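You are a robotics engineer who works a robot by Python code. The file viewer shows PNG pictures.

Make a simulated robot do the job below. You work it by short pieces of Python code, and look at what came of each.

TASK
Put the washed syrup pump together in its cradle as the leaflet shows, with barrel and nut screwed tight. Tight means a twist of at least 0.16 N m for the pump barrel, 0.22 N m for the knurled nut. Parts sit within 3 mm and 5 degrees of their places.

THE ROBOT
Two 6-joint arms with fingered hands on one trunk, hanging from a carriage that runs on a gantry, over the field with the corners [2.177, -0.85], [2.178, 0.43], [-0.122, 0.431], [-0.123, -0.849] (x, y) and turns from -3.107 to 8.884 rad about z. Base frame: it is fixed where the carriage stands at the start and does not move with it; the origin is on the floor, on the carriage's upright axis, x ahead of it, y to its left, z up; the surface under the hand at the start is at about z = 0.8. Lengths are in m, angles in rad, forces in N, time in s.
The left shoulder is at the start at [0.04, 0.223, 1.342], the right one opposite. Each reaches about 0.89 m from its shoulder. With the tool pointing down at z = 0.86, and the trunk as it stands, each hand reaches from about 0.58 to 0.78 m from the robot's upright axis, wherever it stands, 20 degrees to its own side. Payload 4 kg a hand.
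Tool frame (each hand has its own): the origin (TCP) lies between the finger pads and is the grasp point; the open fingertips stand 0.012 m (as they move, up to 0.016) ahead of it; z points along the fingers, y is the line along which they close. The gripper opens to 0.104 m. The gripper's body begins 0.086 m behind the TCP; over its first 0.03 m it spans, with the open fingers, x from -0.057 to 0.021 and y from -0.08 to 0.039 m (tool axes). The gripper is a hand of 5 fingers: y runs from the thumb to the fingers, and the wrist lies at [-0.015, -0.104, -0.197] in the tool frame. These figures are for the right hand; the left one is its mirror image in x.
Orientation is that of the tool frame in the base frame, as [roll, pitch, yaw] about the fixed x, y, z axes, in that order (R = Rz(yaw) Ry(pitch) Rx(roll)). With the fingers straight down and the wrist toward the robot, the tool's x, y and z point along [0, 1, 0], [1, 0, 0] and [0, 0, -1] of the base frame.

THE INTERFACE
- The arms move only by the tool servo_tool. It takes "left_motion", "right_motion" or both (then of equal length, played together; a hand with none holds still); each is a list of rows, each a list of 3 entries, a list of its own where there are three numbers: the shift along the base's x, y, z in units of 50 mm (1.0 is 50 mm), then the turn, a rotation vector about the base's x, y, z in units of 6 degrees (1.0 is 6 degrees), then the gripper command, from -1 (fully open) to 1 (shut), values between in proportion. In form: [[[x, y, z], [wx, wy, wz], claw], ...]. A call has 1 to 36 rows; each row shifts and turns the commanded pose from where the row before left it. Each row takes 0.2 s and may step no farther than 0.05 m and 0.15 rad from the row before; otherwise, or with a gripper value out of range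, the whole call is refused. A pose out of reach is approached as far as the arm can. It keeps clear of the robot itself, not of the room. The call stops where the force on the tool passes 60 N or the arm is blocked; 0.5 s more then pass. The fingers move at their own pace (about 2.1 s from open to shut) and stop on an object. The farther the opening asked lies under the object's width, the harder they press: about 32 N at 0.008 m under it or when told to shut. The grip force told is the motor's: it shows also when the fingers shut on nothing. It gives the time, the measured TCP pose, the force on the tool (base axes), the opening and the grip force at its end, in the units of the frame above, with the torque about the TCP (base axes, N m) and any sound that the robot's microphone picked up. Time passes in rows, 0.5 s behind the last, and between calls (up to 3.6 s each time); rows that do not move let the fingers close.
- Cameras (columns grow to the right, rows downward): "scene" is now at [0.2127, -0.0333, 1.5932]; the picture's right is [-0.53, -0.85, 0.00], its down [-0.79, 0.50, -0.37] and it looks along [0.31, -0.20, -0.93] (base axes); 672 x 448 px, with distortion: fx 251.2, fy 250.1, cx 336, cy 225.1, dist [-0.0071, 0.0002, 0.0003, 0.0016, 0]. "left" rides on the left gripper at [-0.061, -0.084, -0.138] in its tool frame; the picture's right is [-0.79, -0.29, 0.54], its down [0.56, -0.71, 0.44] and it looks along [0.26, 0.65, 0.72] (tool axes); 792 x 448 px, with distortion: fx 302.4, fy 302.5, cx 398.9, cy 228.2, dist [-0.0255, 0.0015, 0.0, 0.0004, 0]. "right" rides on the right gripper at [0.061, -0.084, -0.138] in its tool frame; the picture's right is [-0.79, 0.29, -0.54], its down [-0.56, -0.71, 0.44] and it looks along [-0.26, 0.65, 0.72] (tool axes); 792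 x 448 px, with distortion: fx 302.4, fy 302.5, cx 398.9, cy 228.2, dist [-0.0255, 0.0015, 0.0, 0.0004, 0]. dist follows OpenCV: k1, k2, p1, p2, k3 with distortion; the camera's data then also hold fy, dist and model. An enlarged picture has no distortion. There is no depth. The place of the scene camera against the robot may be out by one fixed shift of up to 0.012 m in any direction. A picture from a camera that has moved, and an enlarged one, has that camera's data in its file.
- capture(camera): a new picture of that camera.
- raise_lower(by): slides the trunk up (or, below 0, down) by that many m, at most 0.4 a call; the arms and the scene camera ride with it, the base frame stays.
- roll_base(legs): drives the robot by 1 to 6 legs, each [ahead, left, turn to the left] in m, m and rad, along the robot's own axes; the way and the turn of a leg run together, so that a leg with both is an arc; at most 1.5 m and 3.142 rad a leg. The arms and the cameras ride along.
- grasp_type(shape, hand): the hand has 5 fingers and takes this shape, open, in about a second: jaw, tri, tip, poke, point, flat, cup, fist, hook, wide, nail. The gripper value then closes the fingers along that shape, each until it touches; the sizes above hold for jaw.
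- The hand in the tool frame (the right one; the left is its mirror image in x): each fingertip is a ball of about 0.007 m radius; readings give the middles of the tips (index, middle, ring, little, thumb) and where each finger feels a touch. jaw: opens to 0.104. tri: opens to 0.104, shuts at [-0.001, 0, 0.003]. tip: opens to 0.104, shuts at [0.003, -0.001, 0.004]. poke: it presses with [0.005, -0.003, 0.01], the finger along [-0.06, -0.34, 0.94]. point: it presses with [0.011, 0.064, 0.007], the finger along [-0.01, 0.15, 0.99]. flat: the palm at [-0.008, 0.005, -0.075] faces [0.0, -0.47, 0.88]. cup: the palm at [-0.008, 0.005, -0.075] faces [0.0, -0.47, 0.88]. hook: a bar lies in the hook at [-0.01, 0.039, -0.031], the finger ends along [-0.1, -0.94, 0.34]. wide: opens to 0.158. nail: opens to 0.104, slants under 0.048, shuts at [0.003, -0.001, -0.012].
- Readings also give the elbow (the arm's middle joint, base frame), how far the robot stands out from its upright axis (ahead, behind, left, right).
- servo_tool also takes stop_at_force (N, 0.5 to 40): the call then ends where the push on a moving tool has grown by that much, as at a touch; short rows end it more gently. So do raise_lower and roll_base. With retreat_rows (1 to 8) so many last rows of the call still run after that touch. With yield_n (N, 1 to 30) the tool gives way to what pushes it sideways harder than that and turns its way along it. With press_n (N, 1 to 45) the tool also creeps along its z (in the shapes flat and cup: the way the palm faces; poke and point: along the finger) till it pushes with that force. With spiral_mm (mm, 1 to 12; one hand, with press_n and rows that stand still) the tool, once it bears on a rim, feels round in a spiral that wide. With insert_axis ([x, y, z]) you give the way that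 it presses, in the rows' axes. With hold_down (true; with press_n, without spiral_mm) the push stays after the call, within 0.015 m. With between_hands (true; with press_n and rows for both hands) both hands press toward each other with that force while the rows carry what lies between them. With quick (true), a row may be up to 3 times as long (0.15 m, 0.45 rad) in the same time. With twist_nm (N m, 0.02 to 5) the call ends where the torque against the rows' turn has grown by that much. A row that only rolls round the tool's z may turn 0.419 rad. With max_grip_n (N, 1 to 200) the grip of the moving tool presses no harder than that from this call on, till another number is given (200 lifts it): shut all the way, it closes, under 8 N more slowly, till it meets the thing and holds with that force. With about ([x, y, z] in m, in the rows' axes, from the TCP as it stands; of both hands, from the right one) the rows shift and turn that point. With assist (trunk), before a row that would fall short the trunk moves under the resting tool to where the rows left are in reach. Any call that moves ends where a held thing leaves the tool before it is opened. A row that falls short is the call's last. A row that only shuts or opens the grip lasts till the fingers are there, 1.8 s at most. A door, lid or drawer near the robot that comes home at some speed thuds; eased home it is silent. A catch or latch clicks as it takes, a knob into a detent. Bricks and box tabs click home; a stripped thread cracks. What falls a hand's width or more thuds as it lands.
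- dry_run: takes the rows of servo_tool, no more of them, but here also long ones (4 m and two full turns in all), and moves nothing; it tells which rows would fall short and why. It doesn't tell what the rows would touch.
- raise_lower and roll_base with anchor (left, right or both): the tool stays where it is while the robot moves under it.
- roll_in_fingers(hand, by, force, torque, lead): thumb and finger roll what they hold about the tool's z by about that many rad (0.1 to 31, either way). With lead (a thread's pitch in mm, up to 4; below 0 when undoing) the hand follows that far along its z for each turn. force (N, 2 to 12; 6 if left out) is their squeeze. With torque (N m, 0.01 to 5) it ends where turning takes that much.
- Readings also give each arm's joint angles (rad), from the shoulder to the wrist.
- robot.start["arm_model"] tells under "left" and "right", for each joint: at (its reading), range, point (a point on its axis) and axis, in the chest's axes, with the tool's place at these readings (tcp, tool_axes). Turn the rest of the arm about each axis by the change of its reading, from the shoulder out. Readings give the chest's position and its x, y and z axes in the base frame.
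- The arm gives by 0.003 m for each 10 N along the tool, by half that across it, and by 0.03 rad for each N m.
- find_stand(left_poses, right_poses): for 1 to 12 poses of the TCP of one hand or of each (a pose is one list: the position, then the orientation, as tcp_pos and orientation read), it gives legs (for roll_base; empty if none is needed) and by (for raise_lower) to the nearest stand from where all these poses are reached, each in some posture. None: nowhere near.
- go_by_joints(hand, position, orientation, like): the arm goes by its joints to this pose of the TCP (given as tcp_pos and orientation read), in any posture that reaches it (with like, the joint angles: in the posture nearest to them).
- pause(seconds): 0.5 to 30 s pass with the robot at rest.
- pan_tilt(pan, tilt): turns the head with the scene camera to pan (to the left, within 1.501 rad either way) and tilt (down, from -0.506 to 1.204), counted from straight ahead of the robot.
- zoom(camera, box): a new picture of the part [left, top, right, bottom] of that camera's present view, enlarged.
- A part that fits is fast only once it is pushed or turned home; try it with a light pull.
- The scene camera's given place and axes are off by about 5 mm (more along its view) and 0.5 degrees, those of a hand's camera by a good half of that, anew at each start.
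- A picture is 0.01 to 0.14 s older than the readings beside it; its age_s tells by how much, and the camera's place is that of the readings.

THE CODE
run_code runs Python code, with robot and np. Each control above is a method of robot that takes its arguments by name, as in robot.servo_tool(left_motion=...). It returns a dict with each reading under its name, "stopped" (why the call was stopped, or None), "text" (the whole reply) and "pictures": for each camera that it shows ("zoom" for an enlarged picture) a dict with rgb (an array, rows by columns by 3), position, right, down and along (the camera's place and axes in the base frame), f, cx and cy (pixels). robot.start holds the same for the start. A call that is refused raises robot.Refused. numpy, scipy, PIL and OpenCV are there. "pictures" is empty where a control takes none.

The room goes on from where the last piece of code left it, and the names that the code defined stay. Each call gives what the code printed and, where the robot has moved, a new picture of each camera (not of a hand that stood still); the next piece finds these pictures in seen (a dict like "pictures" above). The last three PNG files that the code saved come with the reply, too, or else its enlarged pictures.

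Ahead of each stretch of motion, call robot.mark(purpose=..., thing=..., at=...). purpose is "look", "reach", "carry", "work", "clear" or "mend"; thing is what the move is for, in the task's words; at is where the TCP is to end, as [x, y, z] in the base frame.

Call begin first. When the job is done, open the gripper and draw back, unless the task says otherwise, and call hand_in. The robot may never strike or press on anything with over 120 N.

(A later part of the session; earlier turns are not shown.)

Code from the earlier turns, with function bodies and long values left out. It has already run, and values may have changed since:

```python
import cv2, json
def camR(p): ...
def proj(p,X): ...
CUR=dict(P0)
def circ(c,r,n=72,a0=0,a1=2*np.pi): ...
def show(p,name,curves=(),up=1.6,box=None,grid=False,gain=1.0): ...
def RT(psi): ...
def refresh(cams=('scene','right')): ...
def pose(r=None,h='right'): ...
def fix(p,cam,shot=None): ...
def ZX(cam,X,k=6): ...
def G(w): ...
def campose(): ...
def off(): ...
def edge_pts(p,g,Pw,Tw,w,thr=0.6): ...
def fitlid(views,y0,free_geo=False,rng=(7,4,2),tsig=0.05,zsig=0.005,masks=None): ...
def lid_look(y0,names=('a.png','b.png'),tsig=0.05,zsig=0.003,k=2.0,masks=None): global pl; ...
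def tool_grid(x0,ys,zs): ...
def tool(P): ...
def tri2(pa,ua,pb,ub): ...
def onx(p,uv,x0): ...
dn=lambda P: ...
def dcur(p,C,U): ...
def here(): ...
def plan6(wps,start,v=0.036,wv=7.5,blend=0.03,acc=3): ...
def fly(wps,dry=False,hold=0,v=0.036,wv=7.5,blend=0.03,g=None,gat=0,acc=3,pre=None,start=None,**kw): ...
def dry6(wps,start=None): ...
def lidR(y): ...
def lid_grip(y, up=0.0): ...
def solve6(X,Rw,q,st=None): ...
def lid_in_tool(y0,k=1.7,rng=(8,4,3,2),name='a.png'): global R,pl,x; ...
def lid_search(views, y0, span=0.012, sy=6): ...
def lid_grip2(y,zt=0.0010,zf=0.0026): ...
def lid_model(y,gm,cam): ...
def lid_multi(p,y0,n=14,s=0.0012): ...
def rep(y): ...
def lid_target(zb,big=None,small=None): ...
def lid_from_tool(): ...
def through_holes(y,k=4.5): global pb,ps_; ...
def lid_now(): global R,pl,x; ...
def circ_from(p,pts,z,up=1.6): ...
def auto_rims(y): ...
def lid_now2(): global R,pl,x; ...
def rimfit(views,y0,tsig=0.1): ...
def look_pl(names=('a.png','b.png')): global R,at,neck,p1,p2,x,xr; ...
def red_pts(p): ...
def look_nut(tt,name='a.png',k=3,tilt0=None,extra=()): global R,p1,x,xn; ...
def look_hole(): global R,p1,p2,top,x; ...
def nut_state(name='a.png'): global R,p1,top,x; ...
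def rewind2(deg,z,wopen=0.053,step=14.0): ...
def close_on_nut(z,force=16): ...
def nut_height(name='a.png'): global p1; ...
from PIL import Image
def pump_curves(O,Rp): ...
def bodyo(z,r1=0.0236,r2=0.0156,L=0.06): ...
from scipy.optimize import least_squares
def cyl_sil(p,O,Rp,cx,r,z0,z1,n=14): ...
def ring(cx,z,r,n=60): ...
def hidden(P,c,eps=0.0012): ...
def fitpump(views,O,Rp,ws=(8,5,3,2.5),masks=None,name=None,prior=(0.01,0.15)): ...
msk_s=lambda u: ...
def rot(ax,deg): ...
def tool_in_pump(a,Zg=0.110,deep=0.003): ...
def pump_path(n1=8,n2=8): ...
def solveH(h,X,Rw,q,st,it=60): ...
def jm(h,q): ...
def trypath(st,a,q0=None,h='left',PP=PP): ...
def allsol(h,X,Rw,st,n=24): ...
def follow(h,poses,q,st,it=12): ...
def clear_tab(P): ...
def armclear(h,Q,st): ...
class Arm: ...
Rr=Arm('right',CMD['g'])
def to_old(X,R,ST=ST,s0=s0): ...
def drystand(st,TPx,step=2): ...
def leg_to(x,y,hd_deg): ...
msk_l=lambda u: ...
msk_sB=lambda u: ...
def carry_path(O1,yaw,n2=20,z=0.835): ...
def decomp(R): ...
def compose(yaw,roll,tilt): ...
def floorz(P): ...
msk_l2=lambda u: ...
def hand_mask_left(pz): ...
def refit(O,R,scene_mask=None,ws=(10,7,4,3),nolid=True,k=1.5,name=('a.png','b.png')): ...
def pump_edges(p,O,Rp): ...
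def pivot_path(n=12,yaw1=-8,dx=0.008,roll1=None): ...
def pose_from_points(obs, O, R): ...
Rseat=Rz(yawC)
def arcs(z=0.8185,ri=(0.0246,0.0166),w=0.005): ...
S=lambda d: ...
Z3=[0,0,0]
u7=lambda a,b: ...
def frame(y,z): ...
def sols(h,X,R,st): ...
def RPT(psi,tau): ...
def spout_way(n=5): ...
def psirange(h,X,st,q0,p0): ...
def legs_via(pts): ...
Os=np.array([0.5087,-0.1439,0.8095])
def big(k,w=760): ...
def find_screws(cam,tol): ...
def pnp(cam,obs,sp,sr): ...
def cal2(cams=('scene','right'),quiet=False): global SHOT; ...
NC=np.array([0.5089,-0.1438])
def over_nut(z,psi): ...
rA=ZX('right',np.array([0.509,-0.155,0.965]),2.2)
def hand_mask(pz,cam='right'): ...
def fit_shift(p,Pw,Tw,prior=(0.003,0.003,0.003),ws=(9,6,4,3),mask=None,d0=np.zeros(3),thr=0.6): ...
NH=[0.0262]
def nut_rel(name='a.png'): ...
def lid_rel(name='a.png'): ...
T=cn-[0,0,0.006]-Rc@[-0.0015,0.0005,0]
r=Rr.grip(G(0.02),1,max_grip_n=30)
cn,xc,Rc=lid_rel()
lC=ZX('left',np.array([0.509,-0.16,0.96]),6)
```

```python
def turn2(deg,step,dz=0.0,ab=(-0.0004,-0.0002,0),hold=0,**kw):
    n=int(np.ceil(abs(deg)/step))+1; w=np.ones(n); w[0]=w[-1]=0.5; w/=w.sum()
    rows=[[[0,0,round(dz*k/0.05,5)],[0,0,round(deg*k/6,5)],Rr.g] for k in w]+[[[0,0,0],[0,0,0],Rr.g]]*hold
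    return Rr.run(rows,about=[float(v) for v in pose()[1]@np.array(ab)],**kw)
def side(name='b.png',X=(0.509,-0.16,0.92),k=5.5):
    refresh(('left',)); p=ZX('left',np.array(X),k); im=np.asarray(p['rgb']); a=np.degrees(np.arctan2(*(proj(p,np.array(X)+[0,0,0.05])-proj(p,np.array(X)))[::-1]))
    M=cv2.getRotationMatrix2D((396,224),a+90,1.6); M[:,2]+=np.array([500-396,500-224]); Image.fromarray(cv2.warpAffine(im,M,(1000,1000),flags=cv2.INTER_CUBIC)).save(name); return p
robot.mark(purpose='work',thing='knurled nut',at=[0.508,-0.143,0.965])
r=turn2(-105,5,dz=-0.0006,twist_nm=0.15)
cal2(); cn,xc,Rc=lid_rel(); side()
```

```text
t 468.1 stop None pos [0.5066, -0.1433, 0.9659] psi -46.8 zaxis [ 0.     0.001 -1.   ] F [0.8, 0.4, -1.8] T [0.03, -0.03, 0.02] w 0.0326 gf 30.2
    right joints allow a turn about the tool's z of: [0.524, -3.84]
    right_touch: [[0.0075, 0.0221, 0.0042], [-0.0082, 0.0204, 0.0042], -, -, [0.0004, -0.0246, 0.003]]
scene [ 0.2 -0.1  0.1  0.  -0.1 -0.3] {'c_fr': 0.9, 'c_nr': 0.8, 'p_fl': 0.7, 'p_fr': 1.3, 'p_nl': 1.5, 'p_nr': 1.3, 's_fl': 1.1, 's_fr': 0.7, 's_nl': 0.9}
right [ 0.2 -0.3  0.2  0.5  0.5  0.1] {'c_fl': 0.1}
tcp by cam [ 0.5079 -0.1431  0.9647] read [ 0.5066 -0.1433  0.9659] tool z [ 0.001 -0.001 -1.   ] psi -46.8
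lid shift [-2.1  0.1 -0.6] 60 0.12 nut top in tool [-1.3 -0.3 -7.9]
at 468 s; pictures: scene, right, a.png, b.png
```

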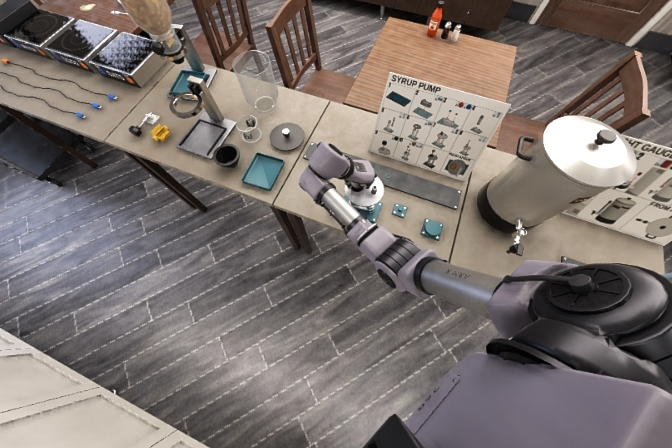

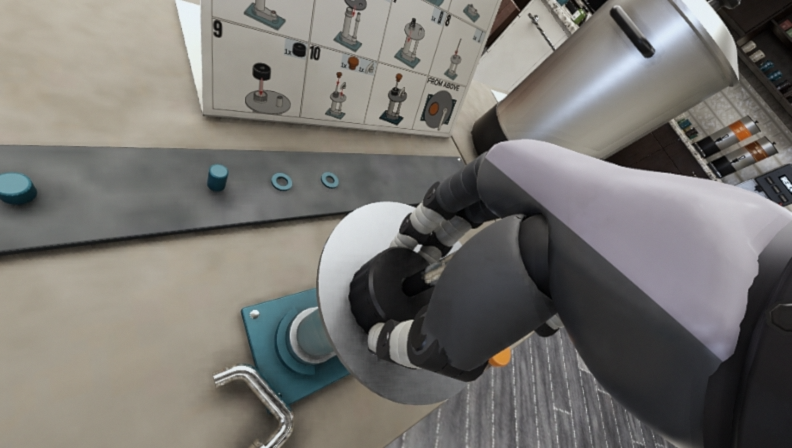

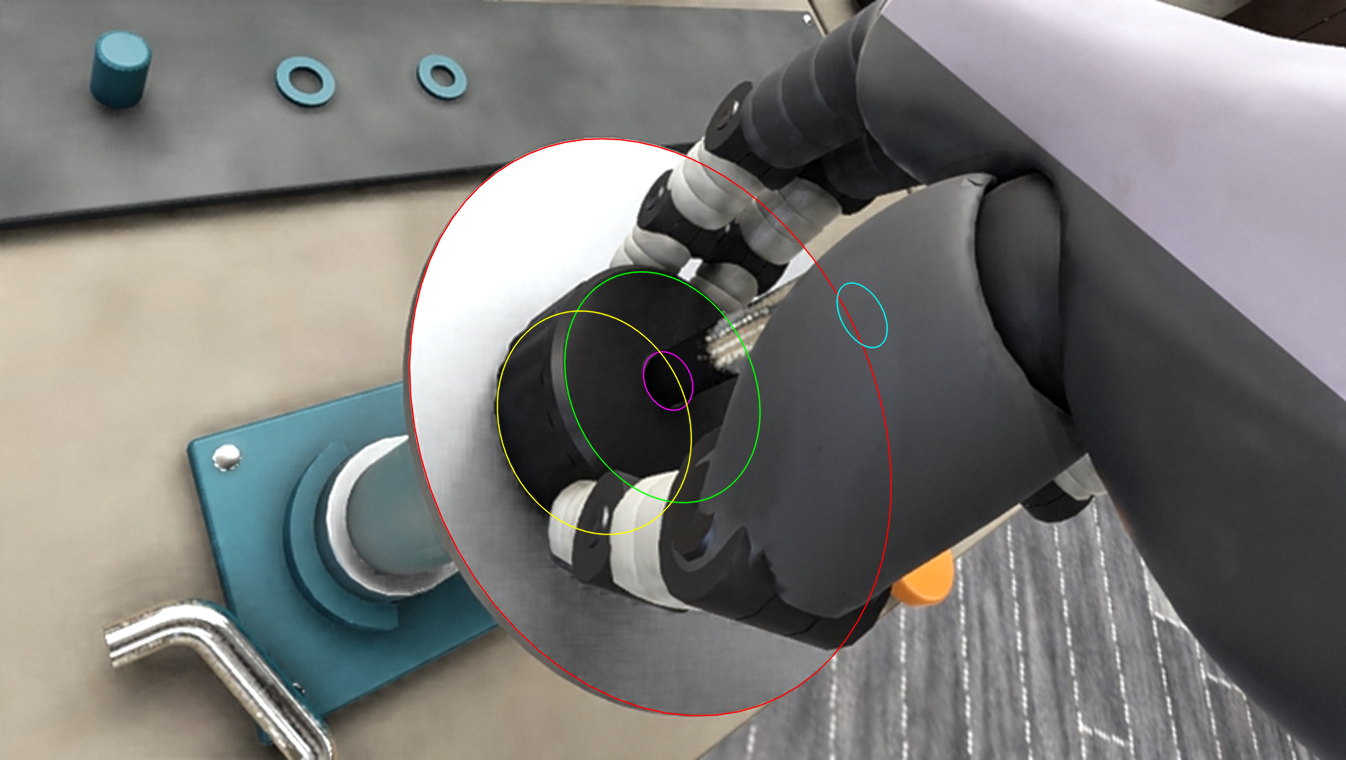

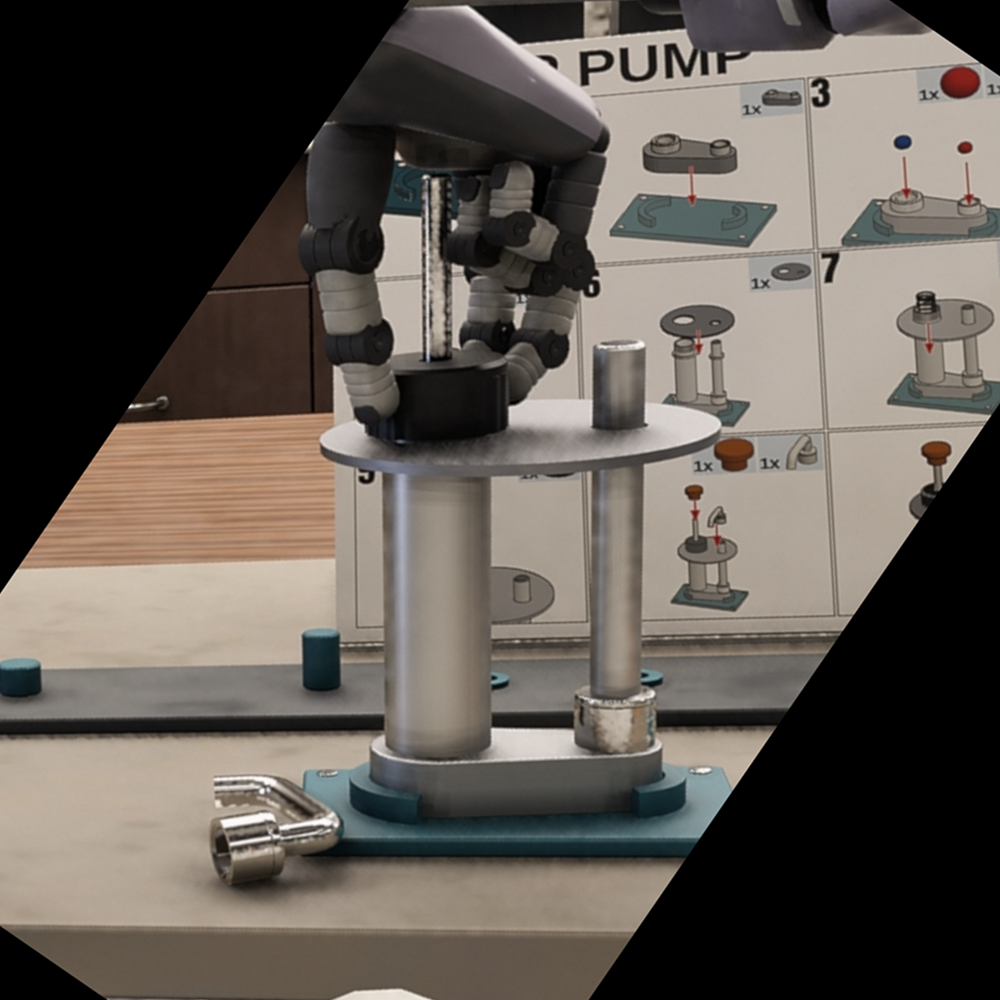

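```python
def rewind3(psi1=58,ztop=-0.0068):
    r=Rr.grip(G(0.058),1); assert 'right_touch' not in r['text'] and r['right_width']>0.055,'still touching'
    cal2(quiet=True); cn,xc,Rc=lid_rel(None); p0=np.degrees(np.arctan2(Rc[1,1],Rc[0,1]))
    n=int(np.ceil((psi1-p0)/12))+1; w=np.ones(n); w[0]=w[-1]=0.5; s=np.cumsum(w)/w.sum(); P=[]
    for f in s:
        R=RT(p0+(psi1-p0)*f); P.append((cn+[0,0,ztop]-R@[-0.0012,0.0002,0],R))
    r=Rr.run(Rr.rows(P,(xc,Rc)),twist_nm=0.1); assert not r['stopped'] and 'right_touch' not in r['text'],'touch in rewind'
    cal2(quiet=True); return lid_rel()
robot.mark(purpose='reach',thing='knurled nut',at=[0.508,-0.143,0.965])
cn,xc,Rc=rewind3(); side()
```

```text
t 470.3 stop None pos [0.5073, -0.142, 0.9651] psi -46.8 zaxis [ 0.     0.001 -1.   ] F [0.0, 0.3, -0.6] T [-0.01, 0.0, 0.01] w 0.0578 gf 0.1
    right joints allow a turn about the tool's z of: [0.524, -4.014]
    right_mean force: [0.17, -0.05, -1.11]
    tips [[0.0095, 0.0361, 0.0033], [-0.0099, 0.0359, 0.0045], [-0.0257, -0.0069, -0.0546], [-0.0414, -0.0088, -0.0615], [-0.0004, -0.0373, 0.0033]]
tcp by cam [ 0.5083 -0.1422  0.9659] read [ 0.5073 -0.142   0.9651] tool z [ 0.002 -0.    -1.   ] psi -46.8
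lid shift [-1.1  0.1 -0.7] 57 0.08 nut top in tool [-1.4  0.8 -6.6]
t 472.7 stop None pos [0.5077, -0.1444, 0.9661] psi 58.3 zaxis [ 0.005 -0.001 -1.   ] F [-0.5, 0.2, -0.6] T [0.05, 0.03, 0.0] w 0.0575 gf 0.0
    right joints allow a turn about the tool's z of: [2.269, -2.094]
tcp by cam [ 0.5085 -0.1458  0.967 ] read [ 0.5077 -0.1444  0.9661] tool z [ 0.005 -0.    -1.   ] psi 58.1
lid shift [ 1.  -0.6  0.2] 54 0.11 nut top in tool [-0.4  1.9 -6.4]
at 473 s; pictures: scene, right, a.png, b.png
```

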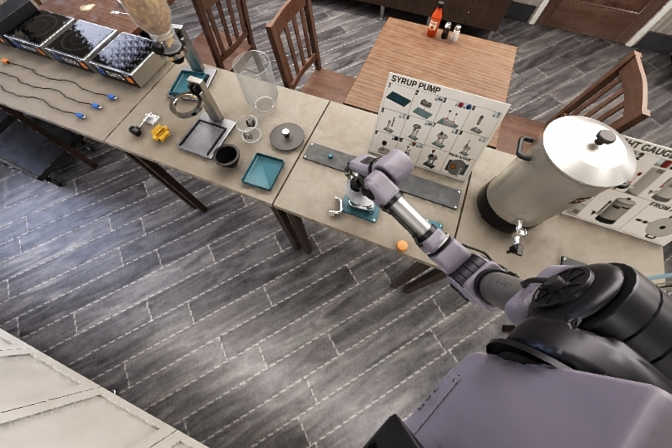

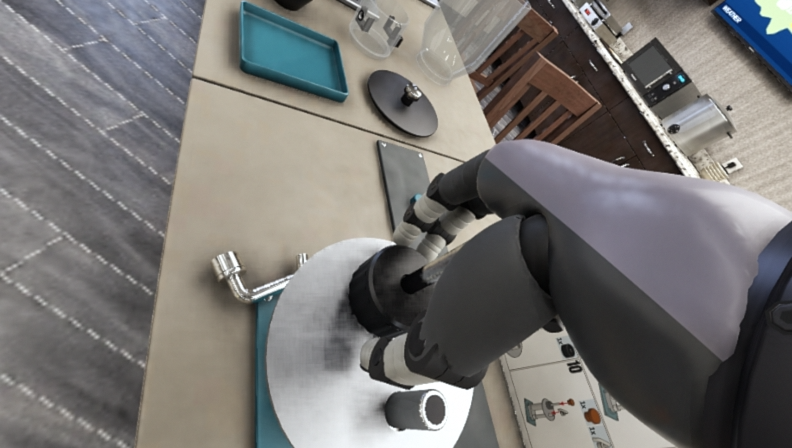

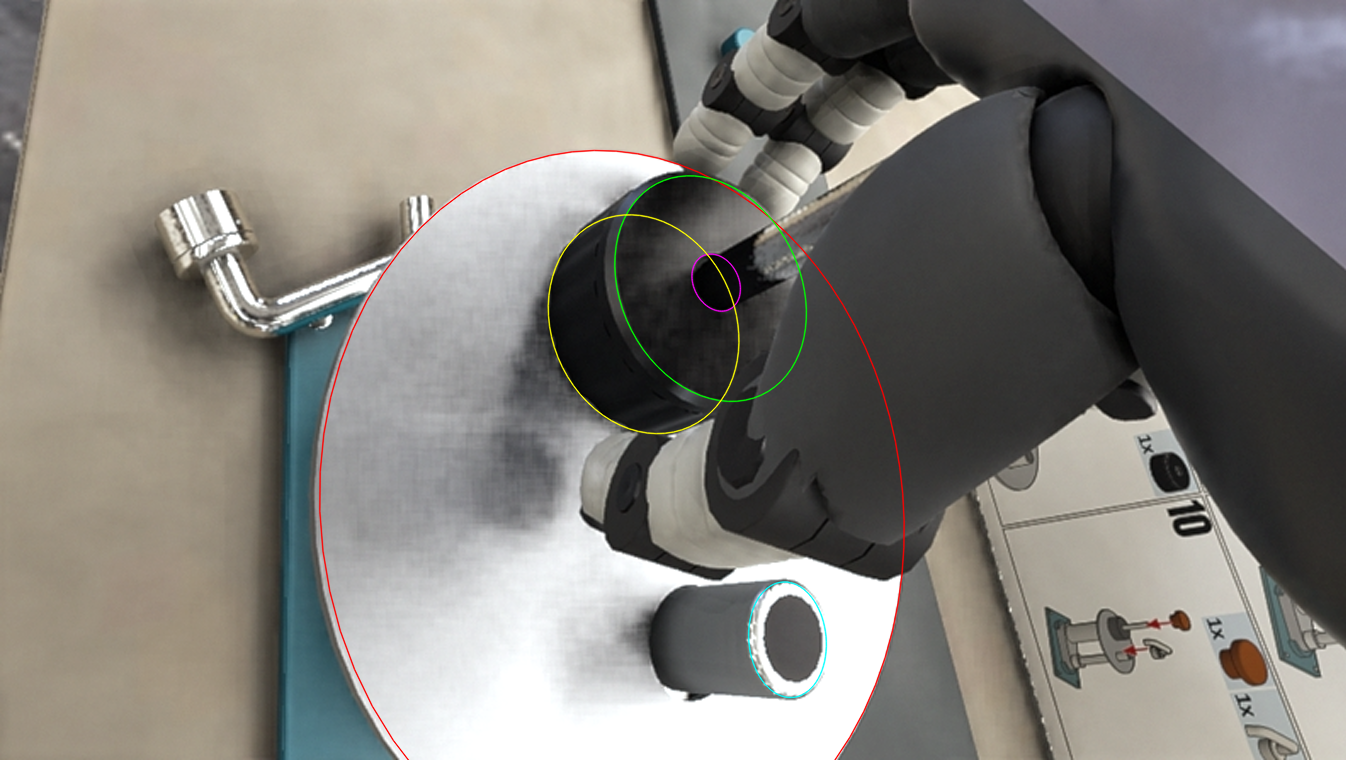

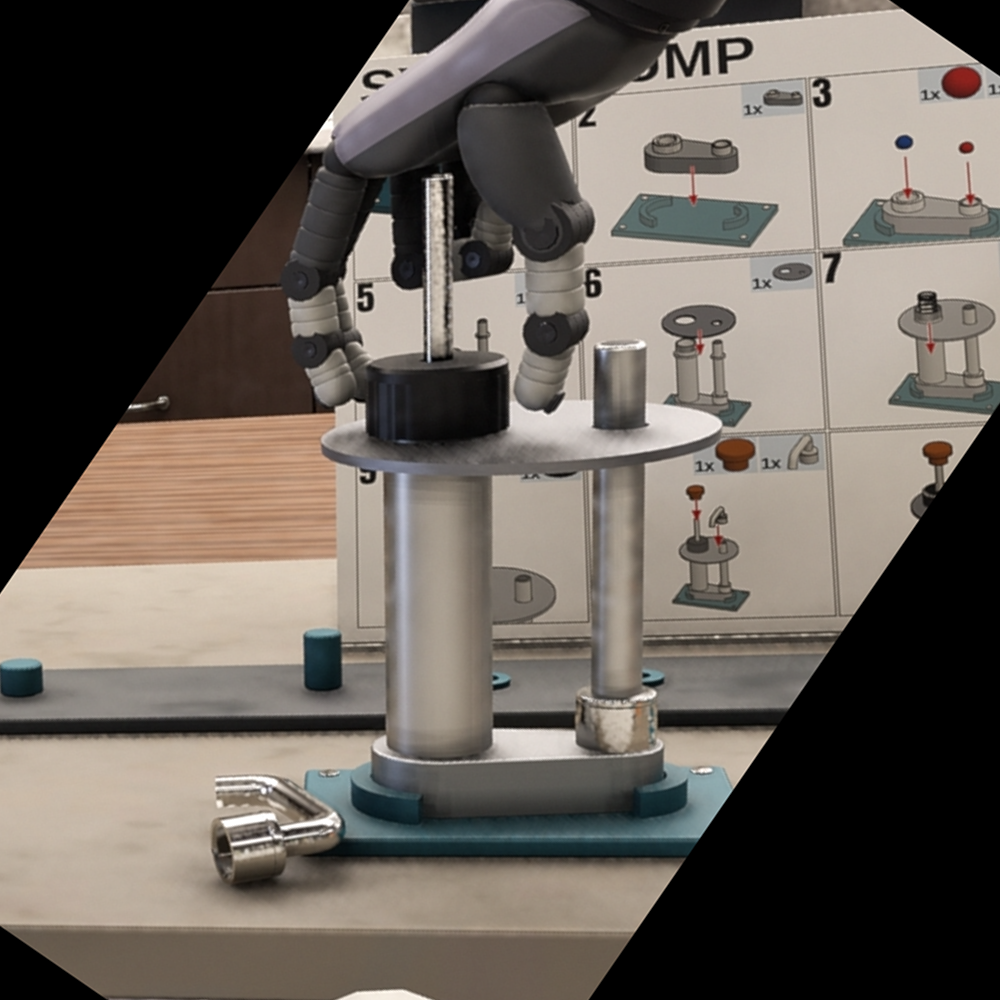

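```python
def close3(cn,xc,Rc,ztop=-0.0072):
    d=cn+[0,0,ztop]-Rc@[-0.0012,0.0002,0]-xc; print('centre by',(d*1000).round(1))
    return Rr.run([[S(d),Z3,G(0.052)],[Z3,Z3,G(0.02)]],max_grip_n=30)
robot.mark(purpose='work',thing='knurled nut',at=[0.508,-0.143,0.965])
r=close3(cn,xc,Rc); assert r['right_finger_force']>25 and np.hypot(*r['right_force'][:2])<4
r=turn2(-105,5,dz=-0.0006,twist_nm=0.15)
cal2(quiet=True); cn,xc,Rc=lid_rel(); side()
```

```text
centre by [ 0.2  1.9 -0.8]
t 474.3 stop None pos [0.5085, -0.1409, 0.9662] psi 58.2 zaxis [-0.002 -0.001 -1.   ] F [-2.4, 1.3, 0.5] T [-0.04, 0.08, -0.01] w 0.0351 gf 30.2
    right joints allow a turn about the tool's z of: [2.269, -2.094]
    right_touch: [[0.005, 0.0203, 0.0038], [-0.0089, 0.0226, 0.0044], -, -, [-0.0009, -0.0243, 0.003]]
t 479.0 stop None pos [0.5089, -0.1427, 0.9671] psi -46.7 zaxis [ 0.007 -0.001 -1.   ] F [2.4, -1.9, 1.9] T [-0.05, -0.03, 0.02] w 0.0344 gf 30.4
    right joints allow a turn about the tool's z of: [0.524, -4.014]
    right_touch: [[0.006, 0.0211, 0.0037], [-0.0083, 0.0216, 0.0039], -, -, [0.0, -0.0238, 0.003]]
tcp by cam [ 0.5085 -0.142   0.9655] read [ 0.5089 -0.1427  0.9671] tool z [ 0.006 -0.001 -1.   ] psi -46.7
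lid shift [-3.  -0.6  1.3] 58 0.18 nut top in tool [-3.5  0.  -9. ]
at 479 s; pictures: scene, right, a.png, b.png
```

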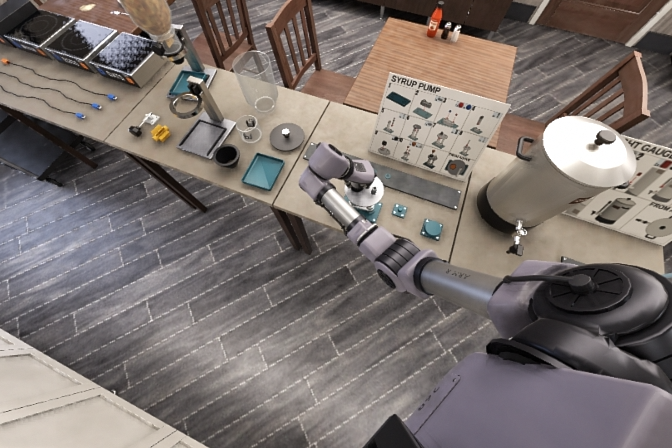

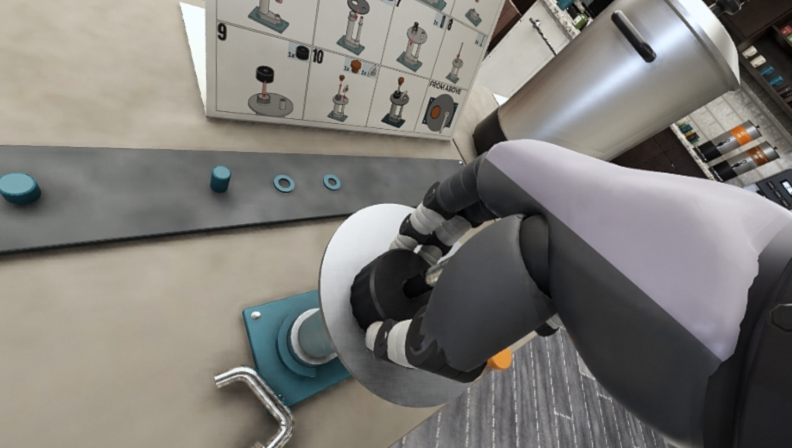

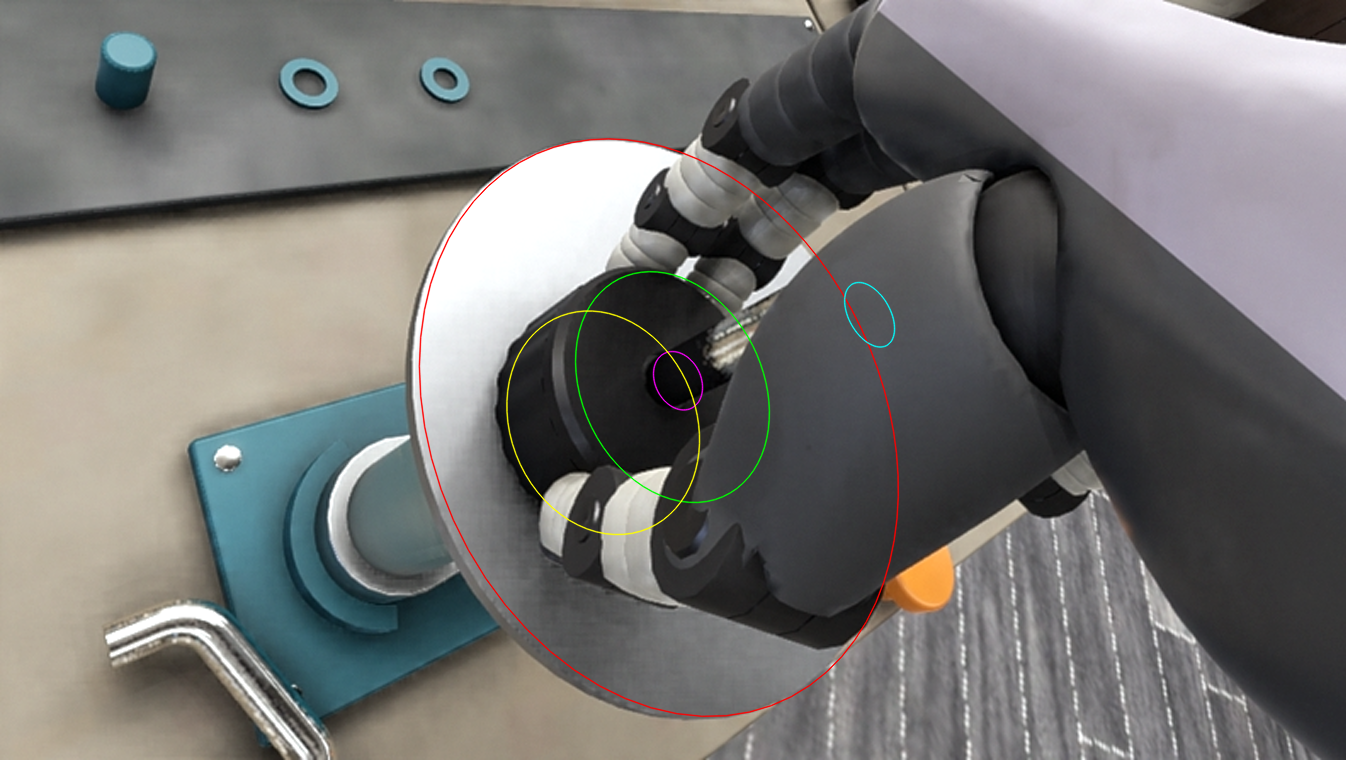

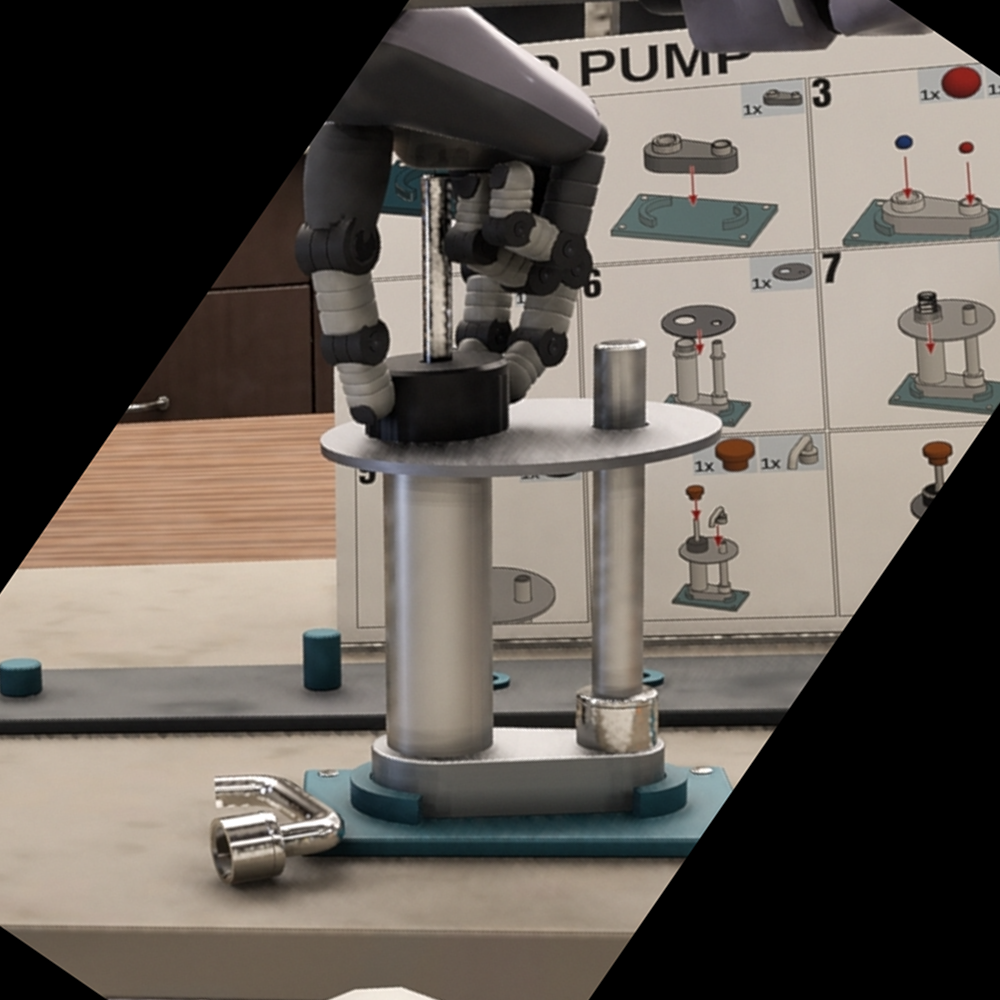

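```python
def lid_rel(name='a.png'):
    p=ZX('right',np.array([0.509,-0.16,0.955]),1.7); cam=np.array(p['position']); m=hand_mask(p); lc=np.array([0.5087,-0.1699,0.947])
    P,T=ring(0,0,0.066,120); near=(P[:,:2]@(cam-lc)[:2])>0.066**2*1.3; P=P+lc; P=np.vstack([P,P[near]-[0,0,0.004]]); T=np.vstack([T,T[near]])
    v=~hidden((P-Os)@Rseat,(cam-Os)@Rseat); P,T=P[v],T[v]; g=cv2.GaussianBlur(np.asarray(p['rgb']).astype(np.float32),(0,0),0.9); best=None
    for d0 in [np.array([a,b,0])*0.001 for a in(-1.5,0,1.5) for b in(-1.5,0,1.5)]:
        dl,n1,e1=fit_shift(p,P,T,mask=m,prior=(0.003,0.003,0.0007),ws=(3,2,2),d0=d0)
        ok,Q,n,u=edge_pts(p,g,P+dl,T,2,0.6); ok&=m(u); sc=np.exp(-(((u-Q)*n).sum(1)[ok])**2/0.5).sum()
        if best is None or sc>best[0]: best=(sc,dl,e1)
    sc,dl,e1=best; c=np.array([*NC,lc[2]+NH[0]])+dl
    xc,Rc=campose(); print('lid shift',(dl*1000).round(1),round(sc),e1,'nut top in tool',((c-xc)@Rc*1000).round(1))
    show(p,name,[circ(lc+dl,0.066),circ(c,0.0224),circ(c,0.0057),circ(c-[0,0,0.0254],0.0237),circ(np.array([0.508,-0.2039,0.9755])+dl,0.008)],up=1.7,gain=1.3); return c,xc,Rc
NH[0]=0.0254
cn,xc,Rc=lid_rel('c.png'); assert np.hypot(*((cn-xc)@Rc)[:2])<0.0025
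robot.mark(purpose='reach',thing='knurled nut',at=[0.508,-0.143,0.965])
cn,xc,Rc=rewind3(ztop=-0.006); side()
```

```text
lid shift [-3.   0.6  0.5] 67 0.1 nut top in tool [-2.7 -0.9 -7.4]
Traceback (most recent call last):
  File "code223", line 13, in <module>
    cn,xc,Rc=lid_rel('c.png'); assert np.hypot(*((cn-xc)@Rc)[:2])<0.0025
                                      ^^^^^^^^^^^^^^^^^^^^^^^^^^^^^^^^^^
AssertionError
at 479 s; pictures: c.png
```

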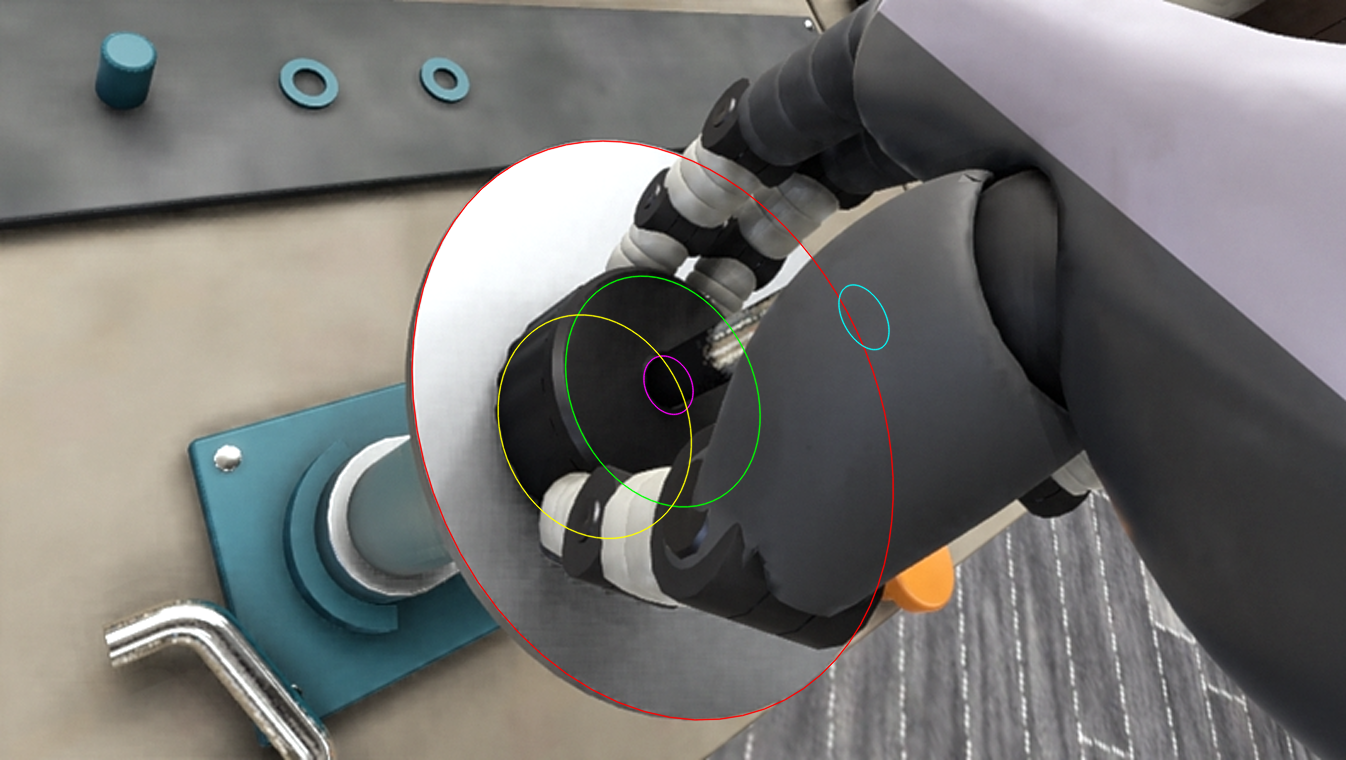

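```python
def rewind4(deg=105,dz=0.0):
    r=Rr.grip(G(0.058),1); assert 'right_touch' not in r['text'] and r['right_width']>0.055,'still touching'
    r=turn2(deg,12,dz=dz,twist_nm=0.1); assert not r['stopped'] and 'right_touch' not in r['text'],'touch in rewind'
    cal2(quiet=True); return lid_rel()
robot.mark(purpose='reach',thing='knurled nut',at=[0.508,-0.143,0.965])
cn,xc,Rc=rewind4(104); side()
```

```text
t 480.6 stop None pos [0.5078, -0.1411, 0.9664] psi -46.5 zaxis [ 0.005 -0.001 -1.   ] F [-0.2, 0.0, -0.2] T [-0.01, -0.02, 0.01] w 0.0585 gf 0.0
    right joints allow a turn about the tool's z of: [0.524, -4.014]
    right_mean force: [0.94, -1.08, 1.12]
    tips [[0.0092, 0.0368, 0.0041], [-0.0098, 0.037, 0.005], [-0.0258, -0.0061, -0.0562], [-0.0423, -0.0105, -0.0619], [-0.0005, -0.037, 0.003]]
t 483.1 stop None pos [0.5073, -0.1411, 0.9655] psi 57.4 zaxis [ 0.004 -0.002 -1.   ] F [-0.7, 0.7, 0.9] T [0.0, 0.0, 0.0] w 0.0585 gf 0.1
    right joints allow a turn about the tool's z of: [2.269, -2.094]
tcp by cam [ 0.5081 -0.1409  0.9653] read [ 0.5073 -0.1411  0.9655] tool z [ 0.001 -0.005 -1.   ] psi 57.4
lid shift [-1.   0.6  0. ] 47 0.08 nut top in tool [-1.1 -2.1 -7.1]
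at 483 s; pictures: scene, right, a.png, b.png
```

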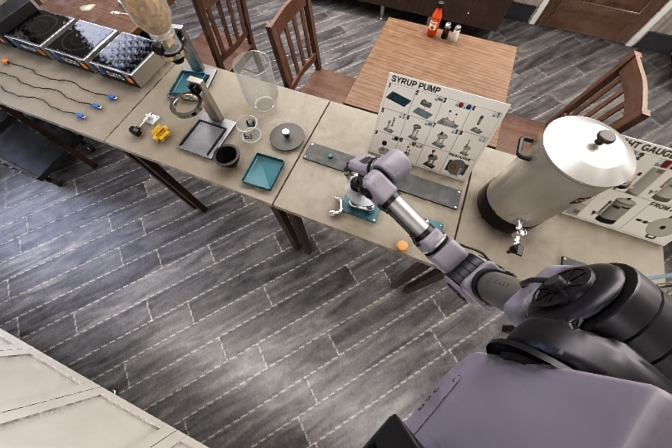

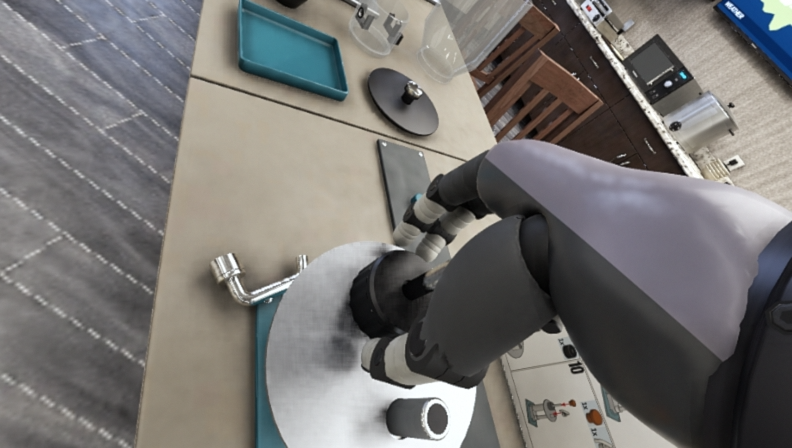

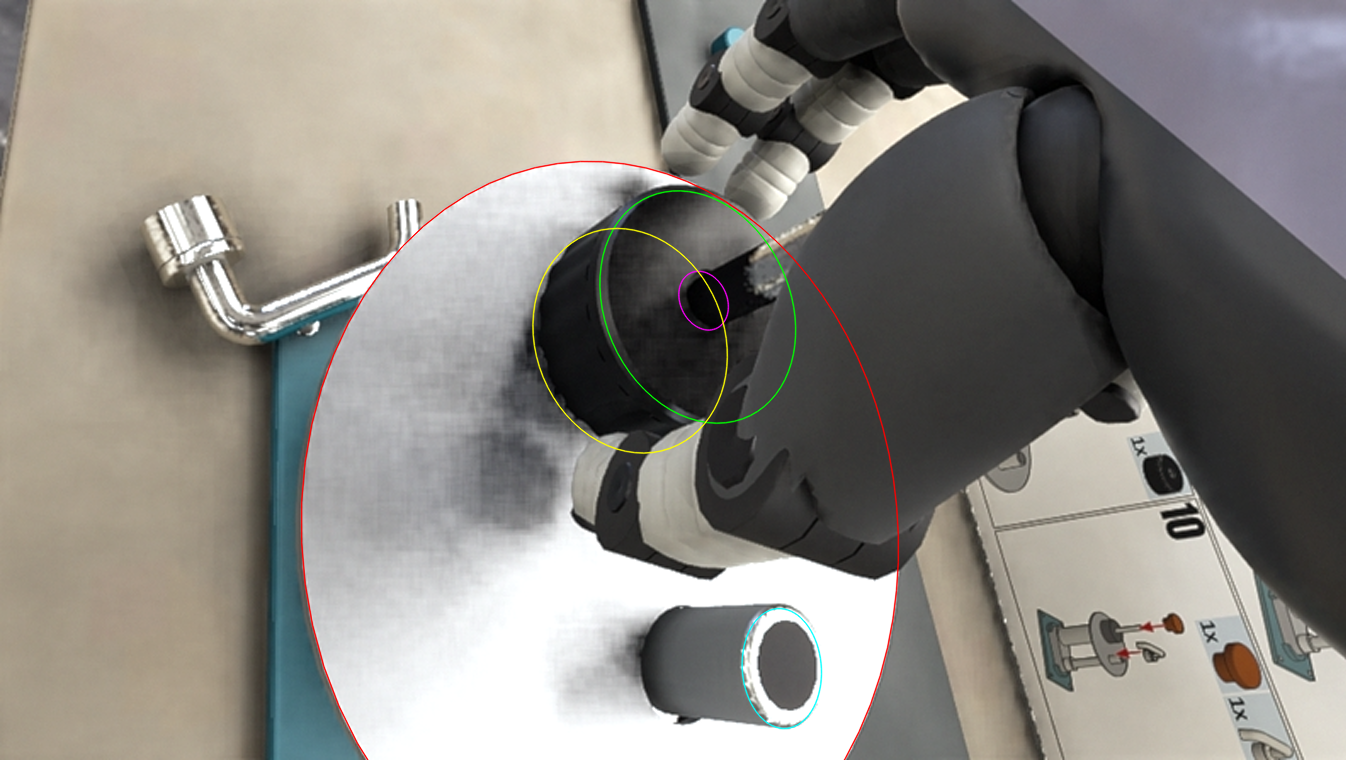

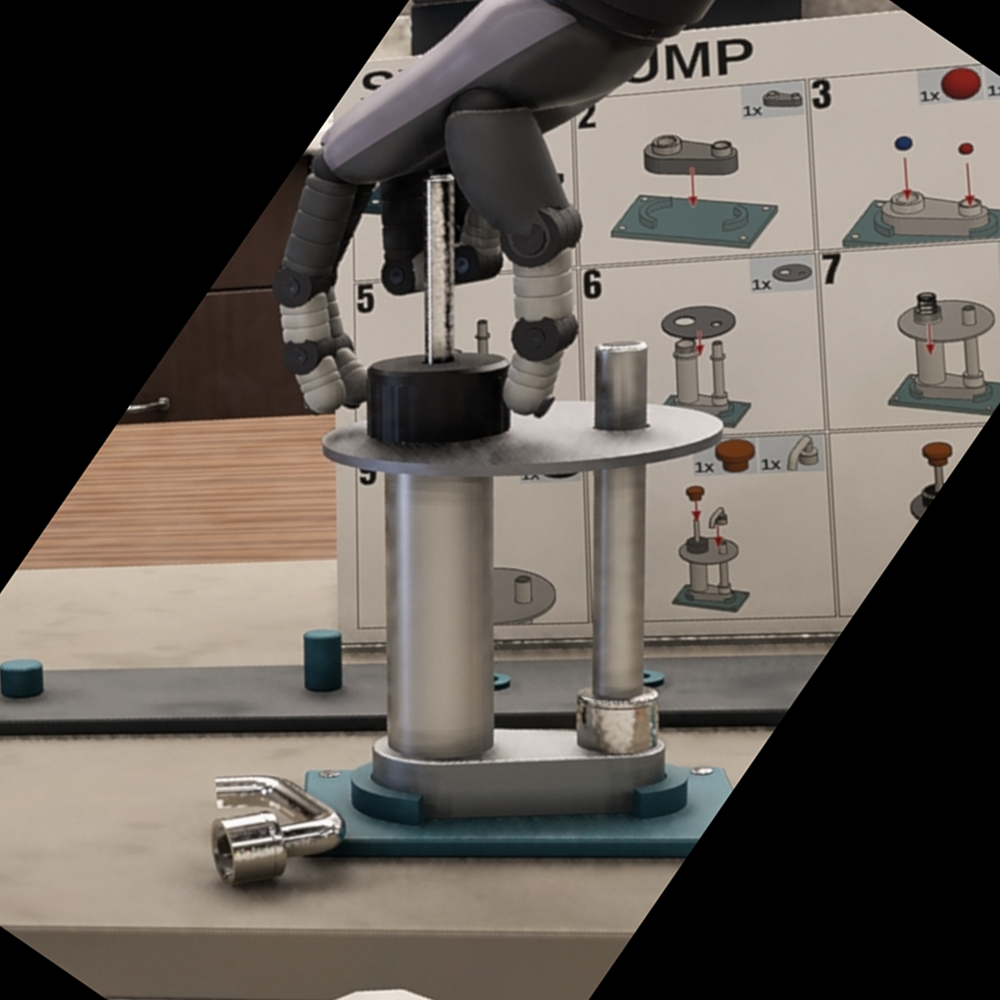

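```python
robot.mark(purpose='work',thing='knurled nut',at=[0.508,-0.143,0.965])
d=Rc@np.array([0,-0.0014,0]); r=Rr.run([[S(d),Z3,G(0.052)],[Z3,Z3,G(0.02)]],max_grip_n=30); assert r['right_finger_force']>25 and np.hypot(*r['right_force'][:2])<4
r=turn2(-104,4,dz=-0.0005,twist_nm=0.16)
cal2(quiet=True); cn,xc,Rc=lid_rel(); side()
```

```text
t 484.5 stop None pos [0.5071, -0.1433, 0.9662] psi 57.2 zaxis [-0.    -0.004 -1.   ] F [-0.1, -0.6, -1.0] T [0.0, -0.02, -0.01] w 0.0342 gf 30.4
    right joints allow a turn about the tool's z of: [2.269, -2.094]
    right_touch: [[0.0075, 0.0223, 0.005], [-0.0082, 0.0219, 0.0041], -, -, [-0.0013, -0.0234, 0.0024]]
t 490.2 stop None pos [0.5085, -0.1436, 0.9659] psi -46.6 zaxis [ 0.002  0.003 -1.   ] F [1.2, -0.2, 2.2] T [0.02, 0.05, 0.08] w 0.033 gf 29.9
    right joints allow a turn about the tool's z of: [0.524, -4.014]
    right_touch: [[0.0076, 0.0224, 0.0045], [-0.0078, 0.0215, 0.004], -, -, [-0.0001, -0.0238, 0.0038]]
tcp by cam [ 0.5079 -0.1425  0.966 ] read [ 0.5085 -0.1436  0.9659] tool z [ 0.003  0.002 -1.   ] psi -46.5
lid shift [-2.5  0.5  0.6] 74 0.08 nut top in tool [-1.6 -0.4 -7. ]
at 490 s; pictures: scene, right, a.png, b.png
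```

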